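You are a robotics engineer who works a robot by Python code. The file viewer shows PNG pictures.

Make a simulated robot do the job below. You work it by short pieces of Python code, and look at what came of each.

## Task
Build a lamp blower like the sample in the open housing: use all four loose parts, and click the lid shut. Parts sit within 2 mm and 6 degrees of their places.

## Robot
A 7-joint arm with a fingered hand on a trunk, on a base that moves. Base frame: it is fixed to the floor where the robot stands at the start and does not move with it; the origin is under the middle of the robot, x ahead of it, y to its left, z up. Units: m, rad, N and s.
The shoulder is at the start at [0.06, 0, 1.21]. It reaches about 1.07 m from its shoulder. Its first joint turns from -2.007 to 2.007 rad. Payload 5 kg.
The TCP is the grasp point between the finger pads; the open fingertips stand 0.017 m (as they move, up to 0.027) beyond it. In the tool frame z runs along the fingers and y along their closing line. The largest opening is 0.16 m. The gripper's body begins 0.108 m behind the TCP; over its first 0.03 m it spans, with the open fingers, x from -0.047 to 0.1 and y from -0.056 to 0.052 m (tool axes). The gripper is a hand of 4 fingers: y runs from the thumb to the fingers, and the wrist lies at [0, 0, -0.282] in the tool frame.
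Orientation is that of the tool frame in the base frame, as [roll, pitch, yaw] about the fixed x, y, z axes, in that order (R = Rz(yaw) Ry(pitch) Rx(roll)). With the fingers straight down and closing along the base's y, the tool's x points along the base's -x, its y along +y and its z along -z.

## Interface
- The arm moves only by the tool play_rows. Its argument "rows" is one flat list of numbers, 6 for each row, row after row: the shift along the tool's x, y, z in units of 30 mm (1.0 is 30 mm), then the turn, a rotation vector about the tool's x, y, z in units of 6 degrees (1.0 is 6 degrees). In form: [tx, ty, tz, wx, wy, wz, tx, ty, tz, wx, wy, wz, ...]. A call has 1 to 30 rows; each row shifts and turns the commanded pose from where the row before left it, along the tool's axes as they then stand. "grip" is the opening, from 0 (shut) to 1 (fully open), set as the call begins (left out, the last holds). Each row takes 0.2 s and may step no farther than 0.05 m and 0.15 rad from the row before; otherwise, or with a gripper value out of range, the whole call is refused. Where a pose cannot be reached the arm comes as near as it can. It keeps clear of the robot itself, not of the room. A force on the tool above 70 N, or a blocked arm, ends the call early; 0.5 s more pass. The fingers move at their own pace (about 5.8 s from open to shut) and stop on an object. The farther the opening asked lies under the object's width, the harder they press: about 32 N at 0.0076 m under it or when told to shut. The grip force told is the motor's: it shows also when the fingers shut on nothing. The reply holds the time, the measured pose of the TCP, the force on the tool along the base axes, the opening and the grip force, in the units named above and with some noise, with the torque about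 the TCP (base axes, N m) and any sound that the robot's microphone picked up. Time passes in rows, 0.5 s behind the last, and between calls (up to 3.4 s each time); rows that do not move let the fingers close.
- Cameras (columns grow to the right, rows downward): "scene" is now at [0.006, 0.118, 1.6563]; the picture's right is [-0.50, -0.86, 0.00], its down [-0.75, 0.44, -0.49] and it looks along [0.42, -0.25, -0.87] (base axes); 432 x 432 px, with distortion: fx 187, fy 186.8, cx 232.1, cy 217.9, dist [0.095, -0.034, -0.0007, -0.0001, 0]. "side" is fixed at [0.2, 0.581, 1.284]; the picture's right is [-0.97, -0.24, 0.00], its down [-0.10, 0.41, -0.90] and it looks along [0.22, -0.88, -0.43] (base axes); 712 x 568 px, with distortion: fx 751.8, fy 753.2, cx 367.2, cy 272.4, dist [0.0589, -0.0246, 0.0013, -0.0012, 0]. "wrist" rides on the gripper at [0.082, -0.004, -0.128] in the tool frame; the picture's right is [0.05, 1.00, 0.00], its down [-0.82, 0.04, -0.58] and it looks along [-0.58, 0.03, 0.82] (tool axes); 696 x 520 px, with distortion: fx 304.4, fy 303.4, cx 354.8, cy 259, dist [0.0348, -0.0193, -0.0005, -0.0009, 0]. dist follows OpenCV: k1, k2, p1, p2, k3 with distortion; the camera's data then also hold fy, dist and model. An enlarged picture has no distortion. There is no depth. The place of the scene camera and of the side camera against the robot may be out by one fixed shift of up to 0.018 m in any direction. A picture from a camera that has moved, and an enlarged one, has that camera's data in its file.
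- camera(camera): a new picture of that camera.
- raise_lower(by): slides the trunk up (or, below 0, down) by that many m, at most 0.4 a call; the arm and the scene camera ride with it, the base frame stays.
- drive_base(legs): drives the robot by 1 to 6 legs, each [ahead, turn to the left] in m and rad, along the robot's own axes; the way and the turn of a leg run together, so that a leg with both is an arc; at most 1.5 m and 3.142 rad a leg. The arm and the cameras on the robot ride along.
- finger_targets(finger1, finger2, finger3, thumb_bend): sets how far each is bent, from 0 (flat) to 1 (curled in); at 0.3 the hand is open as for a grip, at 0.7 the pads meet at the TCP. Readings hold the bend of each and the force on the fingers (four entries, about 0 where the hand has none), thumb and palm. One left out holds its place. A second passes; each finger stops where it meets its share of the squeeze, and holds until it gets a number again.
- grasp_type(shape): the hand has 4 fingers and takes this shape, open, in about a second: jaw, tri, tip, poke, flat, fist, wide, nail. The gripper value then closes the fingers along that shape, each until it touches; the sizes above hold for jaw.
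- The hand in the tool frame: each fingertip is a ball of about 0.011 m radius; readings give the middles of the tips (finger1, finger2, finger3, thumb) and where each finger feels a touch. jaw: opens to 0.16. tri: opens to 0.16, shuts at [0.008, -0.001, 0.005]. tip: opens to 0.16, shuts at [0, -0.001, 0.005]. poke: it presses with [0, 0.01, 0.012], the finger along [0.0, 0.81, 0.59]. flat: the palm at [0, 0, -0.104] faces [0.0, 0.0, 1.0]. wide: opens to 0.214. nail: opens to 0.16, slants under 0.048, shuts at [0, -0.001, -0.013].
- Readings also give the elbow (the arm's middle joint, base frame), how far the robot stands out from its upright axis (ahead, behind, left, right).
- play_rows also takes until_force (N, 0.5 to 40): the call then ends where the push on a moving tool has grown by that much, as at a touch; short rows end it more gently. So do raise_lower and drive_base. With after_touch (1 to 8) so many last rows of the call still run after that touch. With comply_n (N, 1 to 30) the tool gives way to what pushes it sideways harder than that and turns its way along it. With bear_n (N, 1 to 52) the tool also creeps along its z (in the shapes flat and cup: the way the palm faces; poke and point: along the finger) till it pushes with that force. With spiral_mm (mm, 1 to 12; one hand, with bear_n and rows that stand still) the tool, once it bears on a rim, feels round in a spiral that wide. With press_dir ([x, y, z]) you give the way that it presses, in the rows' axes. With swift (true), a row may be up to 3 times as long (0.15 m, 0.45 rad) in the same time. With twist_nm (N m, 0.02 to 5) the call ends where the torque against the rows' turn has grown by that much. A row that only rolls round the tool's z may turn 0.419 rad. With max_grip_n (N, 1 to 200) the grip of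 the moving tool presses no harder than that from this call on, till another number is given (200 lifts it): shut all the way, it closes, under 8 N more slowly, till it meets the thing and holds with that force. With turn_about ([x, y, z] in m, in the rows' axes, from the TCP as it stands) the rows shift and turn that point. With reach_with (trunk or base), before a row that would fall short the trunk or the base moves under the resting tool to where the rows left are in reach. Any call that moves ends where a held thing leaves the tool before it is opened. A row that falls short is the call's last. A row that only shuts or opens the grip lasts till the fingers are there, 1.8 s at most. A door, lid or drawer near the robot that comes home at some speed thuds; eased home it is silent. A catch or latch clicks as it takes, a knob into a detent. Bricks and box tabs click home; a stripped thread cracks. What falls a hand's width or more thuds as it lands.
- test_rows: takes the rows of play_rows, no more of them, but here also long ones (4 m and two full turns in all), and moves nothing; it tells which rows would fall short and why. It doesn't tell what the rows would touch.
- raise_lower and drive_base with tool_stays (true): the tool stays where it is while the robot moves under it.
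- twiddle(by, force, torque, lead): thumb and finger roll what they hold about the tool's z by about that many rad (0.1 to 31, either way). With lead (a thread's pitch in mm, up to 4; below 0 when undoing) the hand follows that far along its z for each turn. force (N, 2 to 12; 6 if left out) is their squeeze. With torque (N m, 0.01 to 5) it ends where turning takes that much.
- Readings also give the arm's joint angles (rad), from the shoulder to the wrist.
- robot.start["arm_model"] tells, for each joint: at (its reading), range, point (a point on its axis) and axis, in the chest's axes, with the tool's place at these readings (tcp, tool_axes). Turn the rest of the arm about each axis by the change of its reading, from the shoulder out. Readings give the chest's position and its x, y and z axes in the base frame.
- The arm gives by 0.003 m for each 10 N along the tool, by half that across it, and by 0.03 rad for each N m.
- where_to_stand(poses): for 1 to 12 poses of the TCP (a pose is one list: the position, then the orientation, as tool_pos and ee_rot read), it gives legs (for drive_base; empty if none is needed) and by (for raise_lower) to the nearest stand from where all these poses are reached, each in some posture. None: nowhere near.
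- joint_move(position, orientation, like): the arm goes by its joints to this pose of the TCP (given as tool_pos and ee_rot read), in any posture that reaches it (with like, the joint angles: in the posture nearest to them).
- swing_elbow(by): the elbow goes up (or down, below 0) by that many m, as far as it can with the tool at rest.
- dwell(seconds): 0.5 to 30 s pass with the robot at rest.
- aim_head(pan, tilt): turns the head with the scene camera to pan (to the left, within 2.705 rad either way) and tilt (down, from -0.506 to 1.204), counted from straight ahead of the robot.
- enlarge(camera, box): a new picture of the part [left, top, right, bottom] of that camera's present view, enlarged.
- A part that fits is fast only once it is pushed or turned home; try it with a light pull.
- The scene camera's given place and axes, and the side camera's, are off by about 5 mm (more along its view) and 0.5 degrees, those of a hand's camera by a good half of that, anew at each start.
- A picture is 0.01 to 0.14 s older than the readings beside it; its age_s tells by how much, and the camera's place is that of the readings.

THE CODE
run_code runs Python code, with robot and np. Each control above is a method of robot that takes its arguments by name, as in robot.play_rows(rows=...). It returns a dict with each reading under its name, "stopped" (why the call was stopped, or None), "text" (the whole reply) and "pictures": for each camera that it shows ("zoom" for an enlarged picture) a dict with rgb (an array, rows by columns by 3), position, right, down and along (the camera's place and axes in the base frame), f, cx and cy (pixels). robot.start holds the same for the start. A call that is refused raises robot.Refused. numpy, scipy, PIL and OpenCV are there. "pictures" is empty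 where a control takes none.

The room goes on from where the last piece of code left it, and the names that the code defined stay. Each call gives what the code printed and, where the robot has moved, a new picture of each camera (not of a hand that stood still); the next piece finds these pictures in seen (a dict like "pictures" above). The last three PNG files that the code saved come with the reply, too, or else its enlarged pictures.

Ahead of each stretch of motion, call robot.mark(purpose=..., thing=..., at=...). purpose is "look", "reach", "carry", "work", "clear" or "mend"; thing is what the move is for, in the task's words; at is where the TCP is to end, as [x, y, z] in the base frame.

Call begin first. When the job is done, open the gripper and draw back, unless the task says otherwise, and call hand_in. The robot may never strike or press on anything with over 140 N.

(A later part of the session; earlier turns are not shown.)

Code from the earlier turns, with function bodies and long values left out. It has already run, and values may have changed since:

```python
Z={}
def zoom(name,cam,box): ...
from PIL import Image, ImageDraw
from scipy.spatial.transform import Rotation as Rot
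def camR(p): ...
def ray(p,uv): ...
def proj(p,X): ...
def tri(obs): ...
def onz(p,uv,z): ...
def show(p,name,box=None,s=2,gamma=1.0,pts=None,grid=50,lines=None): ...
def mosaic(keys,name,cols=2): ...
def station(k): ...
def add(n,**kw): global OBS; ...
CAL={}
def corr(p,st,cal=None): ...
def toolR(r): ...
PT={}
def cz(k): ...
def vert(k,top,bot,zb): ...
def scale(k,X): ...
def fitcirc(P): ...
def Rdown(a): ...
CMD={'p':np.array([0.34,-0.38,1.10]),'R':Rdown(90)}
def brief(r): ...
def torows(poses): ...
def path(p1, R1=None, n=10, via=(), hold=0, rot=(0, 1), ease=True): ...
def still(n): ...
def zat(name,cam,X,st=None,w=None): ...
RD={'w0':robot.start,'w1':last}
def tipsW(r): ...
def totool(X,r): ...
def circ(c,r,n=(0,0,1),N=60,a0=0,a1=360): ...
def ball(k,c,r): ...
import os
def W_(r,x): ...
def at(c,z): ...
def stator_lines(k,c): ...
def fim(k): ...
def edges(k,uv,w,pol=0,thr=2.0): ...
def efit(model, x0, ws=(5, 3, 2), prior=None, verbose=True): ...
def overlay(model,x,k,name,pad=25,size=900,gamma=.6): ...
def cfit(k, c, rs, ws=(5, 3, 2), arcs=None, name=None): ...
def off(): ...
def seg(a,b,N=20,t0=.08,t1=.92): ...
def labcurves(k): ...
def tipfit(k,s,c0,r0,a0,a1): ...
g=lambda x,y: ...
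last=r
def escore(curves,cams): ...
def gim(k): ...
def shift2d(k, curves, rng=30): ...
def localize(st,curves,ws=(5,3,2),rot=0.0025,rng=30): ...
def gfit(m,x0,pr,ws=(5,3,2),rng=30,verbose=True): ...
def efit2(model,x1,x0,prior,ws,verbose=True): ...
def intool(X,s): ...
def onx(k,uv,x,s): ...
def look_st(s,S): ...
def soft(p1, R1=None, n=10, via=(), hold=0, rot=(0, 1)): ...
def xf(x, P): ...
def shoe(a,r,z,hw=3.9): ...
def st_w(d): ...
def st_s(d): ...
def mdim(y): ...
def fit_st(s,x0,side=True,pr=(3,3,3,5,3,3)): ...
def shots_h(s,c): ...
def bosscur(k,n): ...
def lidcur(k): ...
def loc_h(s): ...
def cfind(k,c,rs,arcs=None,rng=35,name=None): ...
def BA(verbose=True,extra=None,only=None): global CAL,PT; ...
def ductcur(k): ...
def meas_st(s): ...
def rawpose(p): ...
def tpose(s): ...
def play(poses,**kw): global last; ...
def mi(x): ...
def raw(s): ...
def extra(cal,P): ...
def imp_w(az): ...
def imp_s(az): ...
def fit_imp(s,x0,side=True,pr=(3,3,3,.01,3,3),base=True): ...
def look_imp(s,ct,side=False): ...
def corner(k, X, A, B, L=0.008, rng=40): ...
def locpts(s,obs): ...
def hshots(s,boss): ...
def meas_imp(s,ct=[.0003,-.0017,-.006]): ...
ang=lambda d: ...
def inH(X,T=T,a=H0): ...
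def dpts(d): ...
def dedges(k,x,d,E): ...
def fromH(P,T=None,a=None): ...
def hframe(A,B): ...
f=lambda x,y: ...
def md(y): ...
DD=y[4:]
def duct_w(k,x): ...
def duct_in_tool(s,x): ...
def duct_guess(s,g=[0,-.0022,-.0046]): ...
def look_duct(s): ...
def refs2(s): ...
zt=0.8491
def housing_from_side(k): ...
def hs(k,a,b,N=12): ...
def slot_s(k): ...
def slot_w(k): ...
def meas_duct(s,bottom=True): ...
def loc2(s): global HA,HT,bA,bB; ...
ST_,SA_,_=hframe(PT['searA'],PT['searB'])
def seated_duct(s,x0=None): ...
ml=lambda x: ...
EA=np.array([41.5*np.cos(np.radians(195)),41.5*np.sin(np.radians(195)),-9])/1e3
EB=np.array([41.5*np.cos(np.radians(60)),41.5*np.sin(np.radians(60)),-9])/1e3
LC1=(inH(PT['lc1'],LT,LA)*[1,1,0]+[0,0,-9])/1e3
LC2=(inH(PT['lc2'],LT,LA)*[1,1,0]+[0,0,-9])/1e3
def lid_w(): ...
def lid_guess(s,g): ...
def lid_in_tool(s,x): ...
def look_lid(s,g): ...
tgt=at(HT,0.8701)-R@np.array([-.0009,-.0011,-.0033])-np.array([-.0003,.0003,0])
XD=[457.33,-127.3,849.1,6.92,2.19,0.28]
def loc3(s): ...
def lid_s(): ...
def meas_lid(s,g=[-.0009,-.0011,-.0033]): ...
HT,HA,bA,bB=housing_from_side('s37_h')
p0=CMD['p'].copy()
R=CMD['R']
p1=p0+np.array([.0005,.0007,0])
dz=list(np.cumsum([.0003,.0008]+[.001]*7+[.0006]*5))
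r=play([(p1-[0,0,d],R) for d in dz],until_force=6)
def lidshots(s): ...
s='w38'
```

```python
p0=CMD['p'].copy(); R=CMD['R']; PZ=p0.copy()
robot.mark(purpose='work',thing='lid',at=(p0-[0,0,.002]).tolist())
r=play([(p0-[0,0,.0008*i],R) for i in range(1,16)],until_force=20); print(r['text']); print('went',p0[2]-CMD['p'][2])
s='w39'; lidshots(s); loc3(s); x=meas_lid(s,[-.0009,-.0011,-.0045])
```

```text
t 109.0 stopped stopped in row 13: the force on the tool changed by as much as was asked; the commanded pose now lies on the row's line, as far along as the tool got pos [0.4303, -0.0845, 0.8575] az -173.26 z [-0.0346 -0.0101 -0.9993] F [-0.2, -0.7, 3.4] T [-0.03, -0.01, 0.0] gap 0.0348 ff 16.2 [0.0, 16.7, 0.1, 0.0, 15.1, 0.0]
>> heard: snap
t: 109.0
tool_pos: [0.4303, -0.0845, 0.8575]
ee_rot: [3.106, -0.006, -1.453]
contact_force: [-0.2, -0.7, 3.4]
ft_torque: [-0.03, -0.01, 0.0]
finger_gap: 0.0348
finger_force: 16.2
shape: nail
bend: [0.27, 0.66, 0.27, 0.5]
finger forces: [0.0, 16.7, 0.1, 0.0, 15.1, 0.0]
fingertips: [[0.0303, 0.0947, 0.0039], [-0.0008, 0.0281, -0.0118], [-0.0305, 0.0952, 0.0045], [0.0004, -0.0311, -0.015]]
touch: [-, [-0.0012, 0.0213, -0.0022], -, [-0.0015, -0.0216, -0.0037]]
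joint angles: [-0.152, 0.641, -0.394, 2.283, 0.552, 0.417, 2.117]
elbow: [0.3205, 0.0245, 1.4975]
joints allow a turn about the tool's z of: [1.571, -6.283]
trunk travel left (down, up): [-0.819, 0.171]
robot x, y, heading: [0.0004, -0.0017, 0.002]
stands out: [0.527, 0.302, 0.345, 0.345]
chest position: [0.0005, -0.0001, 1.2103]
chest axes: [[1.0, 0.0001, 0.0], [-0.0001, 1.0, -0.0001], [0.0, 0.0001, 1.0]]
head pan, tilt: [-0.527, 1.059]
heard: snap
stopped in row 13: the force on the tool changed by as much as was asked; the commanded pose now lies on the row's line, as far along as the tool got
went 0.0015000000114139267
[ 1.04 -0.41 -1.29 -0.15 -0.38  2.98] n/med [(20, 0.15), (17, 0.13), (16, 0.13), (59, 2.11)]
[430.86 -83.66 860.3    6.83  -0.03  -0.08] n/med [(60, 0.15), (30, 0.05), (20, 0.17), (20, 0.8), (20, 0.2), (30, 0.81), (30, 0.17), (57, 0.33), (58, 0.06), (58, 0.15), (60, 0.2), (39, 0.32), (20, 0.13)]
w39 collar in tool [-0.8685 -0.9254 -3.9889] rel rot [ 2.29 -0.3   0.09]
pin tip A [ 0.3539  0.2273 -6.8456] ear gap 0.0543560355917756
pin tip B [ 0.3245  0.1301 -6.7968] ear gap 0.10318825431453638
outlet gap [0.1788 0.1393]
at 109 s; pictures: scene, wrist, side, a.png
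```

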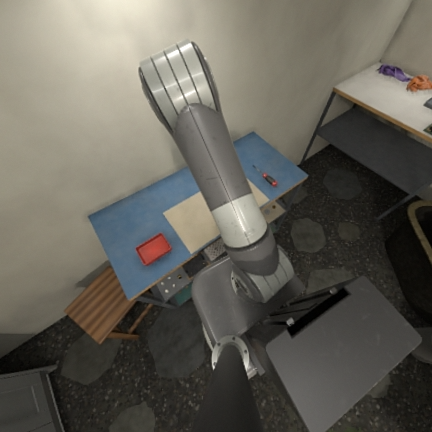

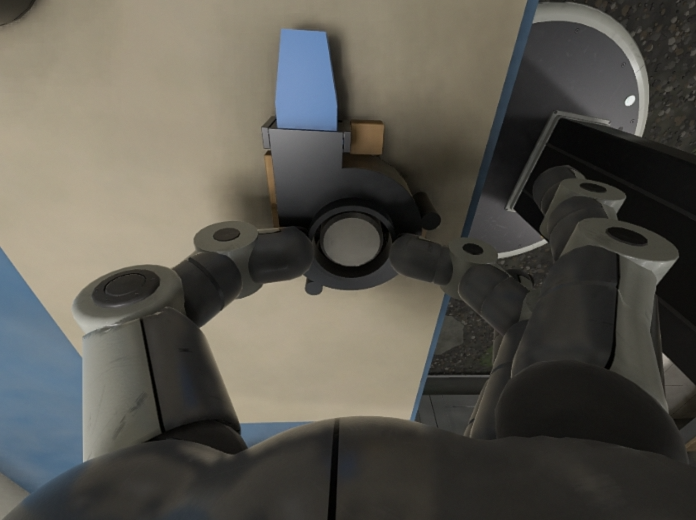

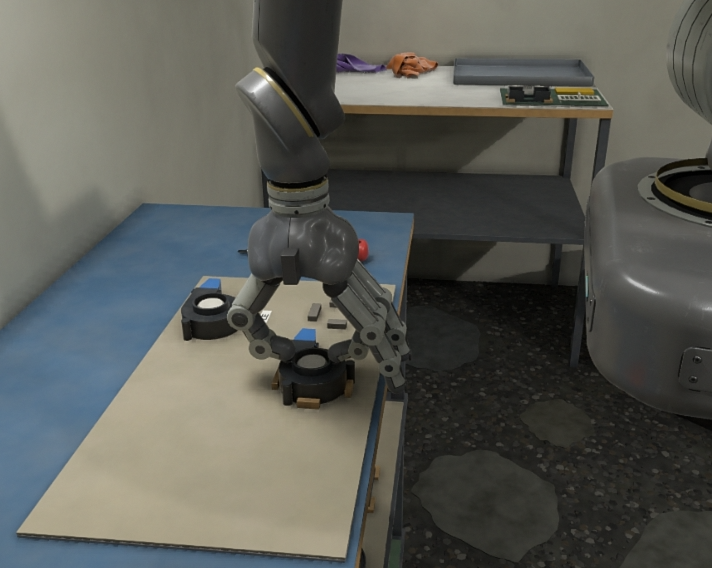

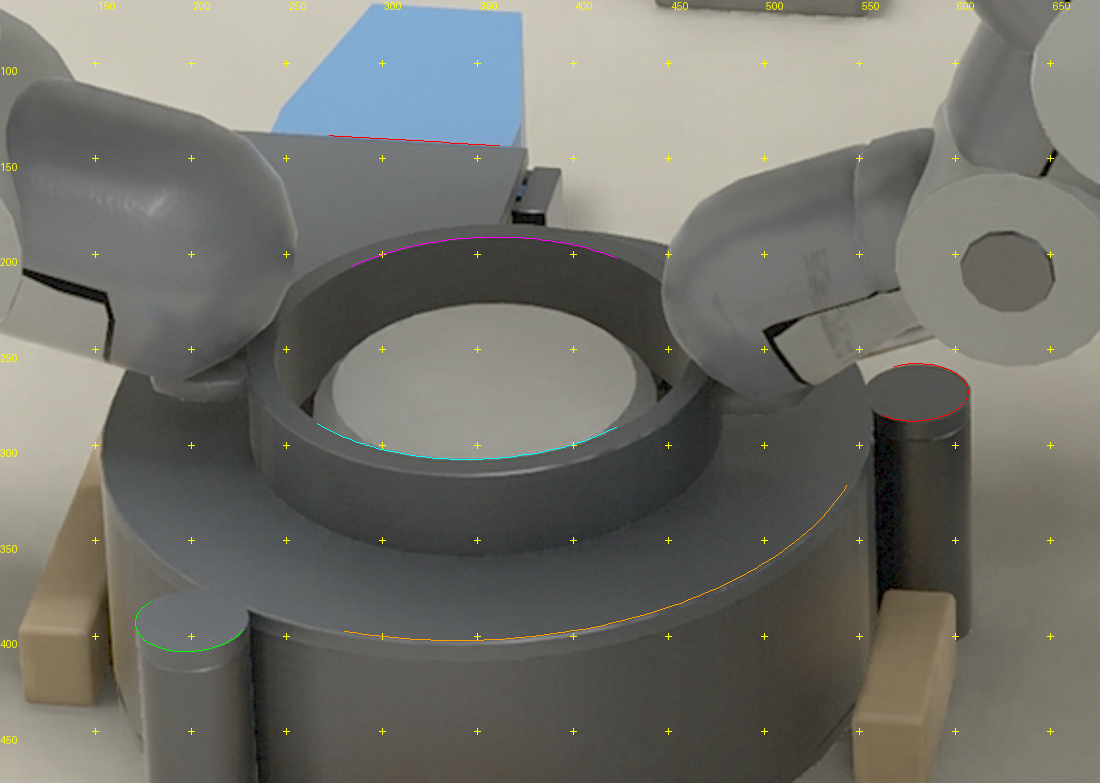

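```python
p0=CMD['p'].copy(); R=CMD['R']
robot.mark(purpose='work',thing='lid',at=(p0+[0,0,.003]).tolist())
r=play([(p0+[0,0,d],R) for d in [.001,.002,.003]],until_force=8); print(r['fingertips'],r.get('touch'))
s='w40'; lidshots(s); CAL[s]=CAL['w39'].copy()
mosaic(['s39_h','s40_h'],'a')
for k in ['s39_h','s40_h']: show(Z[k],'t'+k,box=[150,230,640,545],s=1.45,gamma=.5,grid=50)
Image.fromarray(np.hstack([np.array(Image.open('ts39_h.png')),np.array(Image.open('ts40_h.png'))])).save('a.png'); os.remove('ts39_h.png'); os.remove('ts40_h.png')
```

```text
t 109.8 stopped None pos [0.4315, -0.0852, 0.8577] az -173.21 z [-0.0346 -0.0102 -0.9993] F [0.9, -1.3, -1.5] T [-0.04, 0.01, -0.03] gap 0.033 ff 15.9 [0.0, 15.0, 0.1, 0.0, 13.7, 0.0]
[[0.0303, 0.0947, 0.0039], [-0.0005, 0.0265, -0.0113], [-0.0305, 0.0952, 0.0045], [0.0004, -0.0311, -0.015]] [None, [-0.0012, 0.0211, -0.0019], None, [-0.0009, -0.0227, -0.002]]
at 110 s; pictures: scene, wrist, side, a.png
```

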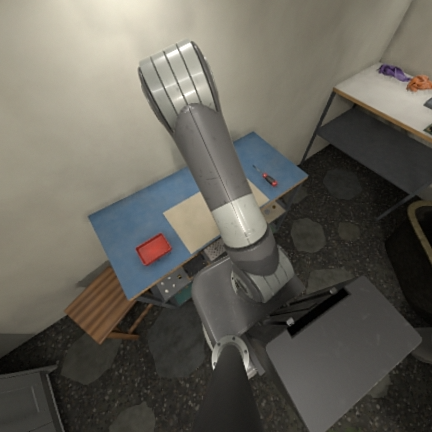

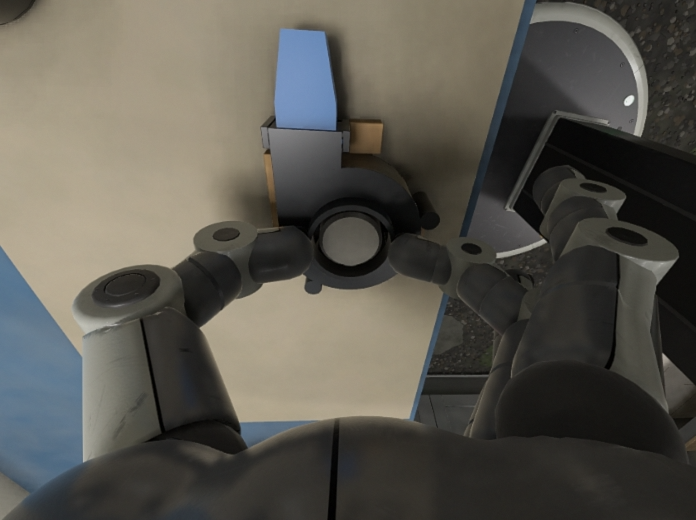

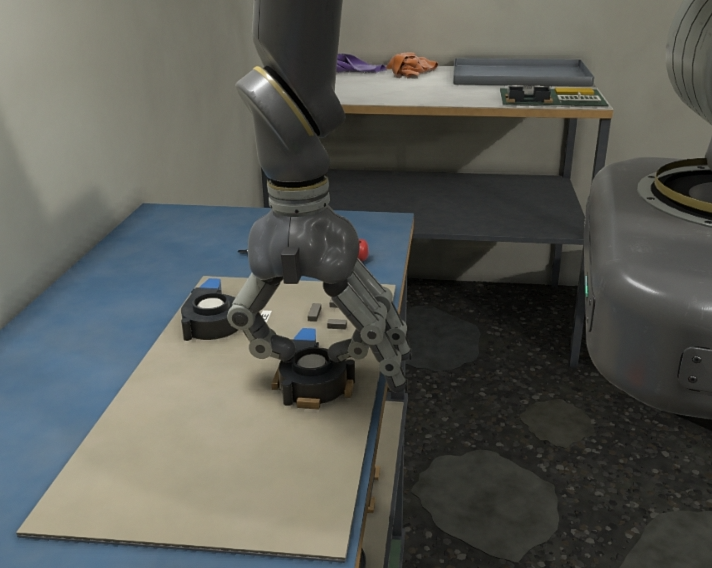

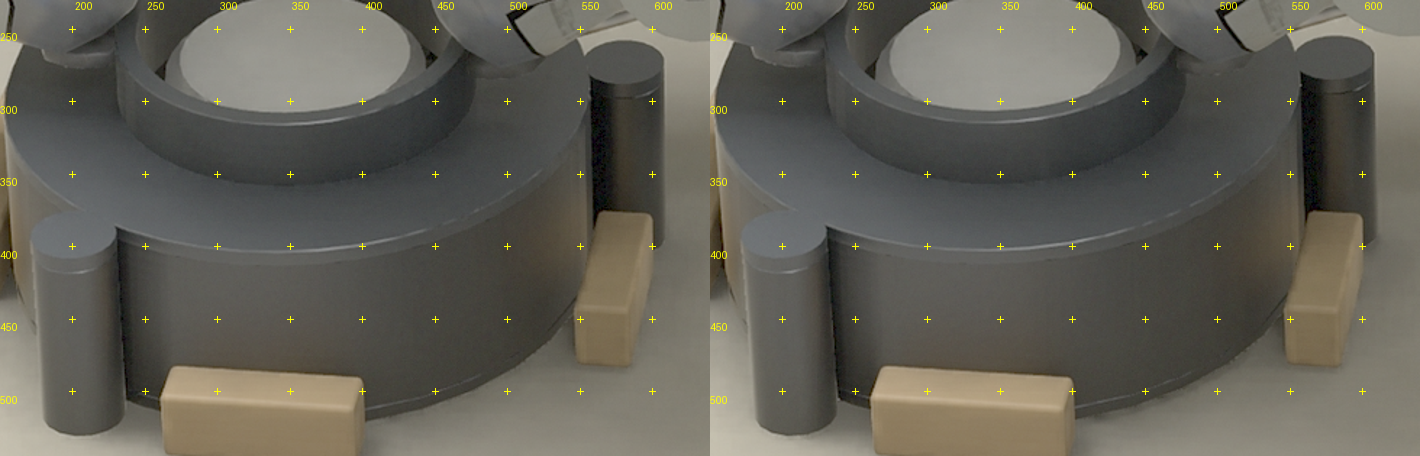

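```python
p0=CMD['p'].copy(); R=CMD['R']; tgt=p0+np.array([0.02,-0.03,.12])
robot.mark(purpose='clear',thing='lid',at=tgt.tolist())
P=[(p0-[0,0,.001],R)]*3
CMD['p']=P[-1][0]; P+=path(tgt,Rdown(-173),n=11,via=[p0+[0,0,.07]],rot=(.3,1)); CMD['p']=p0
r=play(P,grip=0.29)
s='w41'; RD[s]=last; CAL[s]=np.zeros(6)
zat(s+'_h','wrist',fromH([5,-20,25],HT,HA),s,w=190); zat('s41_h','side',at(HT,.852)); zat('s41_s','side',at(ST_,.852)); zat(s+'_s','wrist',fromH([5,-20,25],ST_,SA_),s,w=190)
mosaic([s+'_h','s41_h',s+'_s','s41_s'],'a')
```

```text
t 113.1 stopped None pos [0.4511, -0.1137, 0.9783] az -173.14 z [-0.0012 -0.0032 -1.    ] F [0.0, -0.5, 0.0] T [-0.04, 0.01, 0.0] gap 0.0492 ff 0.1 [0.0, 0.0, 0.0, 0.0, 0.0, 0.1]
at 113 s; pictures: scene, wrist, side, a.png
```

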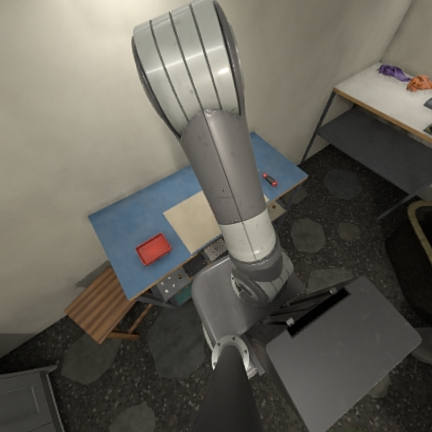

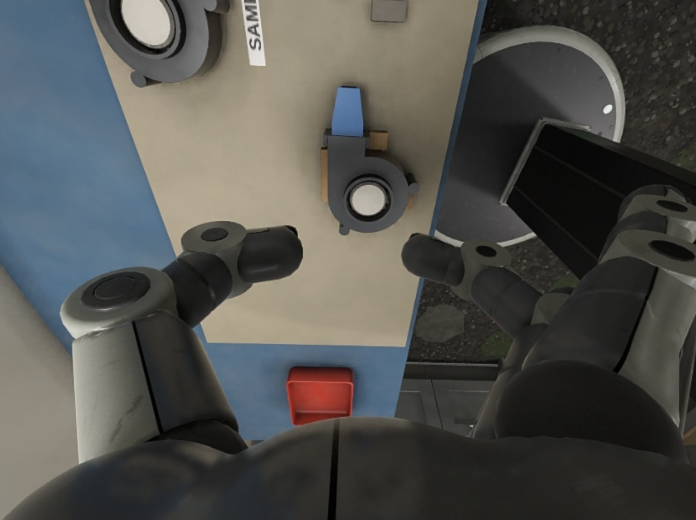

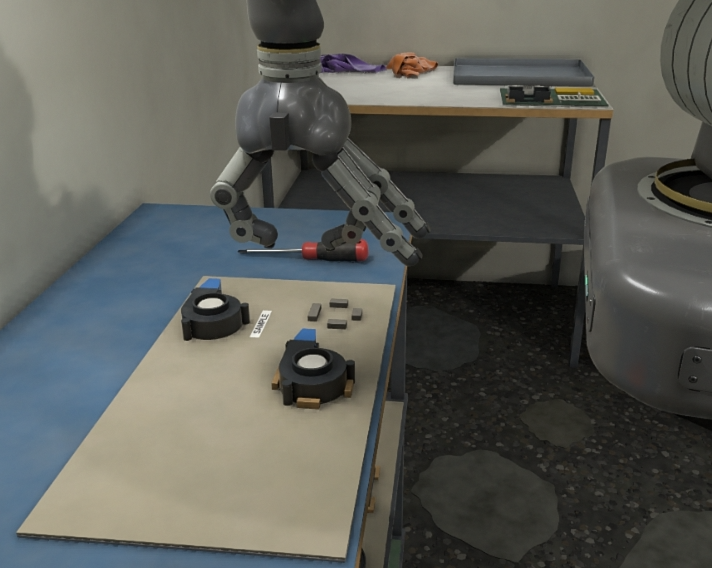

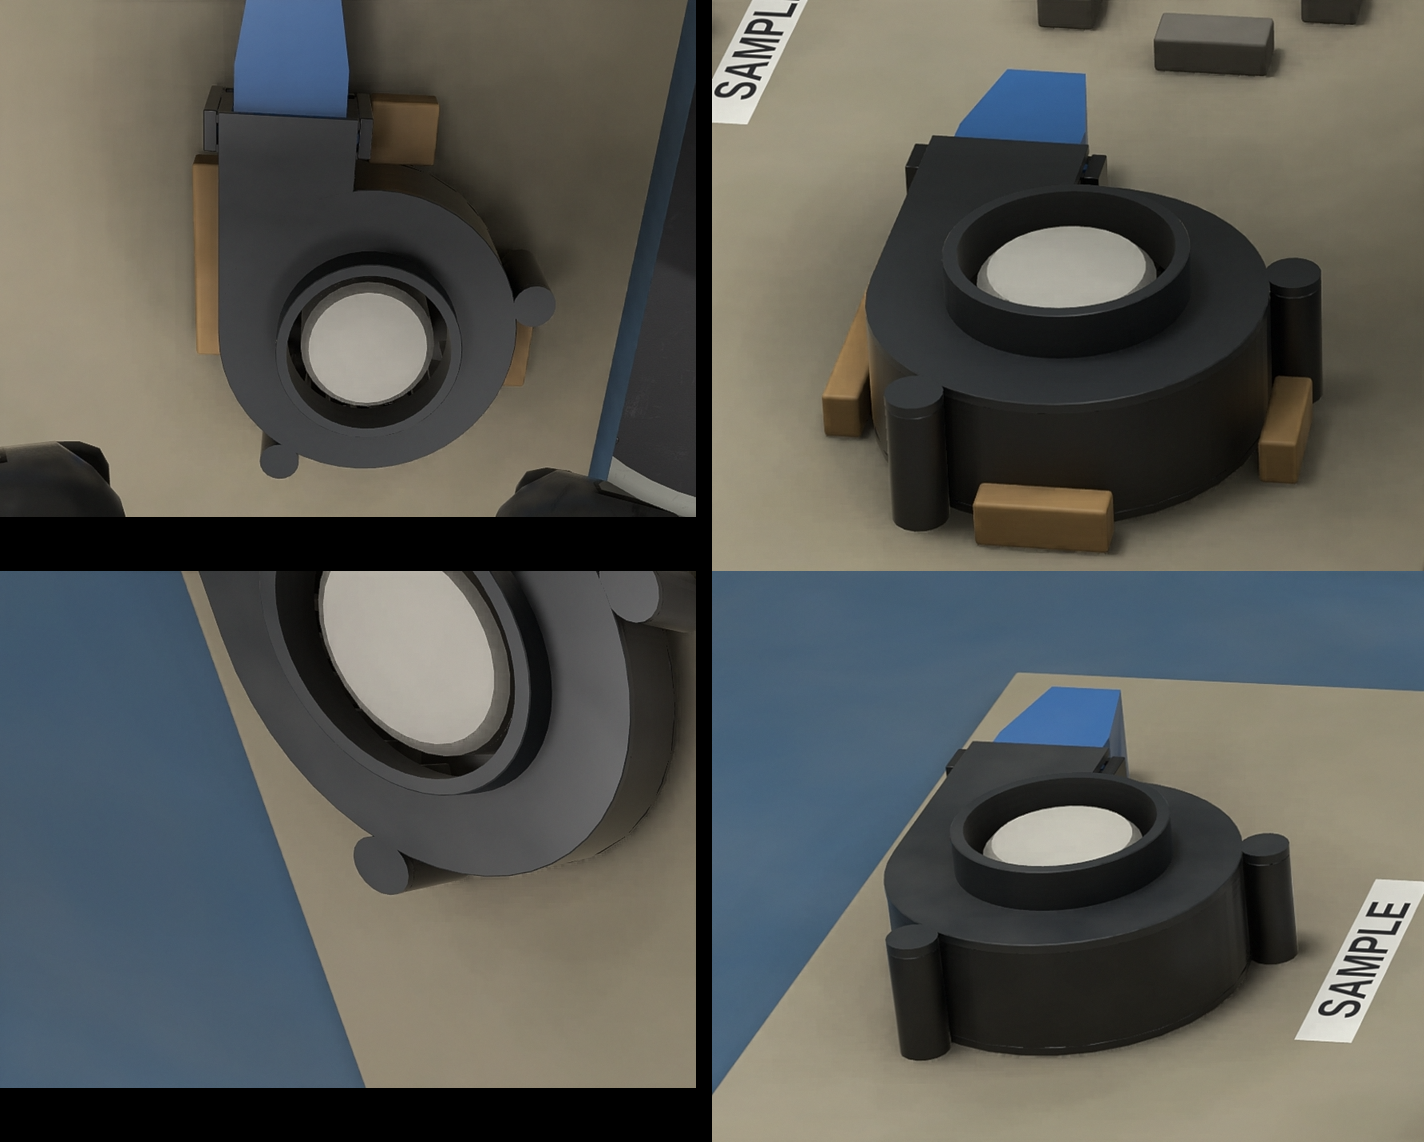

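```python
zl=PT['searA'][2]
for n in['searA','searB']: print(n,'moved',(onz(cz('s41_s'),cfind('s41_s',PT[n],[5.16],rng=5),zl)-PT[n])*1e3)
k='s41_h'; A=onz(cz(k),cfind(k,at(bA,zl),[5.16],rng=5),zl); B=onz(cz(k),cfind(k,at(bB,zl),[5.16],rng=5),zl); T,a,rr=hframe(A,B); print('lid',T*1e3,a,'housing before',HT*1e3,HA)
s='w41'; zat(s+'_lab','wrist',PT['lab3'],s); zat(s+'_d','wrist',fromH([21,-70,22],T,a),s)
locpts(s,[(s+'_lab',PT['lab3'],corner(s+'_lab',PT['lab3'],PT['lab4'],PT['lab2'])),(s+'_h',A,cfind(s+'_h',A,[5.16],rng=12)),(s+'_h',B,cfind(s+'_h',B,[5.16],rng=12)),(s+'_s',PT['searB'],cfind(s+'_s',PT['searB'],[5.16],rng=15))])
m=lambda x:[(s+'_h',circ(np.array(x)/1e3,.01446)),(k,circ(np.array(x)/1e3,.01446,a0=-160,a1=20))]
x=gfit(m,at(T,.8562)*1e3,[2,2,2],rng=4); print('hub top',inH(x/1e3,T,a))
m=lambda x:dedges(s+'_d',x,DD,'npnm kpnp kmnm')+dedges(k,x,DD,'npnm kpnp')
x=efit2(m,XD,np.array(XD),np.array([.5,.5,.2,1,1,1]),(6,4,2)); print('duct flange',inH(xf(x,[0,-.001,0]),T,a),'nozzle',inH(xf(x,[0,-.0391,0]),T,a),x[3]-a)
```

```text
[ 558.06 -200.14    5.18] n/med [(52, 0.08)]
searA moved [ 0.2133 -0.3466  0.    ]
[ 612.54 -145.97    5.2 ] n/med [(51, 0.09)]
searB moved [ 0.1324 -0.2249 -0.015 ]
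[391.96 -99.05   5.18] n/med [(52, 0.07)]
[447.03 -45.52   5.2 ] n/med [(48, 0.08)]
lid [430.5779 -83.6869 825.5   ] 6.689988926138007 housing before [430.5692 -83.8577 825.5   ] 6.866553016641177
[391.03 -98.47   5.21] n/med [(54, 0.06)]
[446.11 -44.96   5.19] n/med [(50, 0.08)]
[ 611.63 -145.1     5.2 ] n/med [(51, 0.08)]
w41 [ 0.7  -0.45 -0.15 -0.46 -0.88 -0.93] res [ 0.1 -0.1 -0.1 -0.2 -0.2  0.2 -0.  -0. ]
[430.58 -83.42 856.31] n/med [(60, 0.17), (58, 0.08)]
hub top [ 0.   0.3 30.8]
[ 456.93 -127.47  849.12    6.67    2.24    0.24] n/med [(20, 0.16), (20, 0.09), (20, 0.06), (20, 0.06), (20, 0.05)]
duct flange [ 21.1 -47.6  23.6] nozzle [ 21.1 -85.6  22.1] -0.01567538309664407
at 113 s; pictures: 443_zoom.png, 445_zoom.png
```

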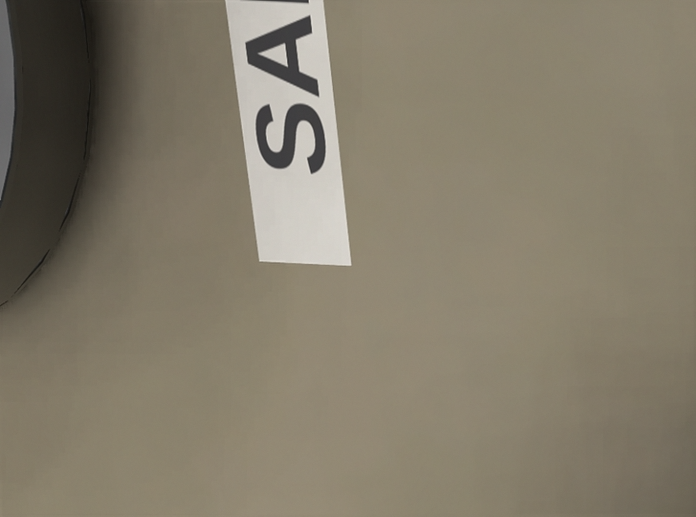

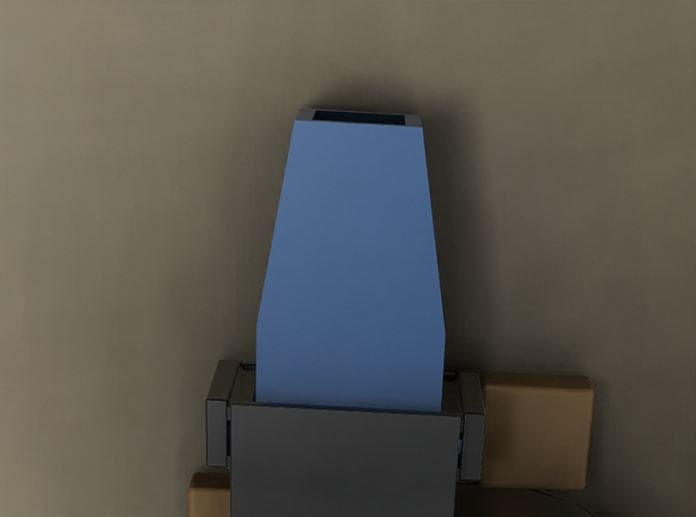

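Request:
hand_in()

```text
Handed in.
```

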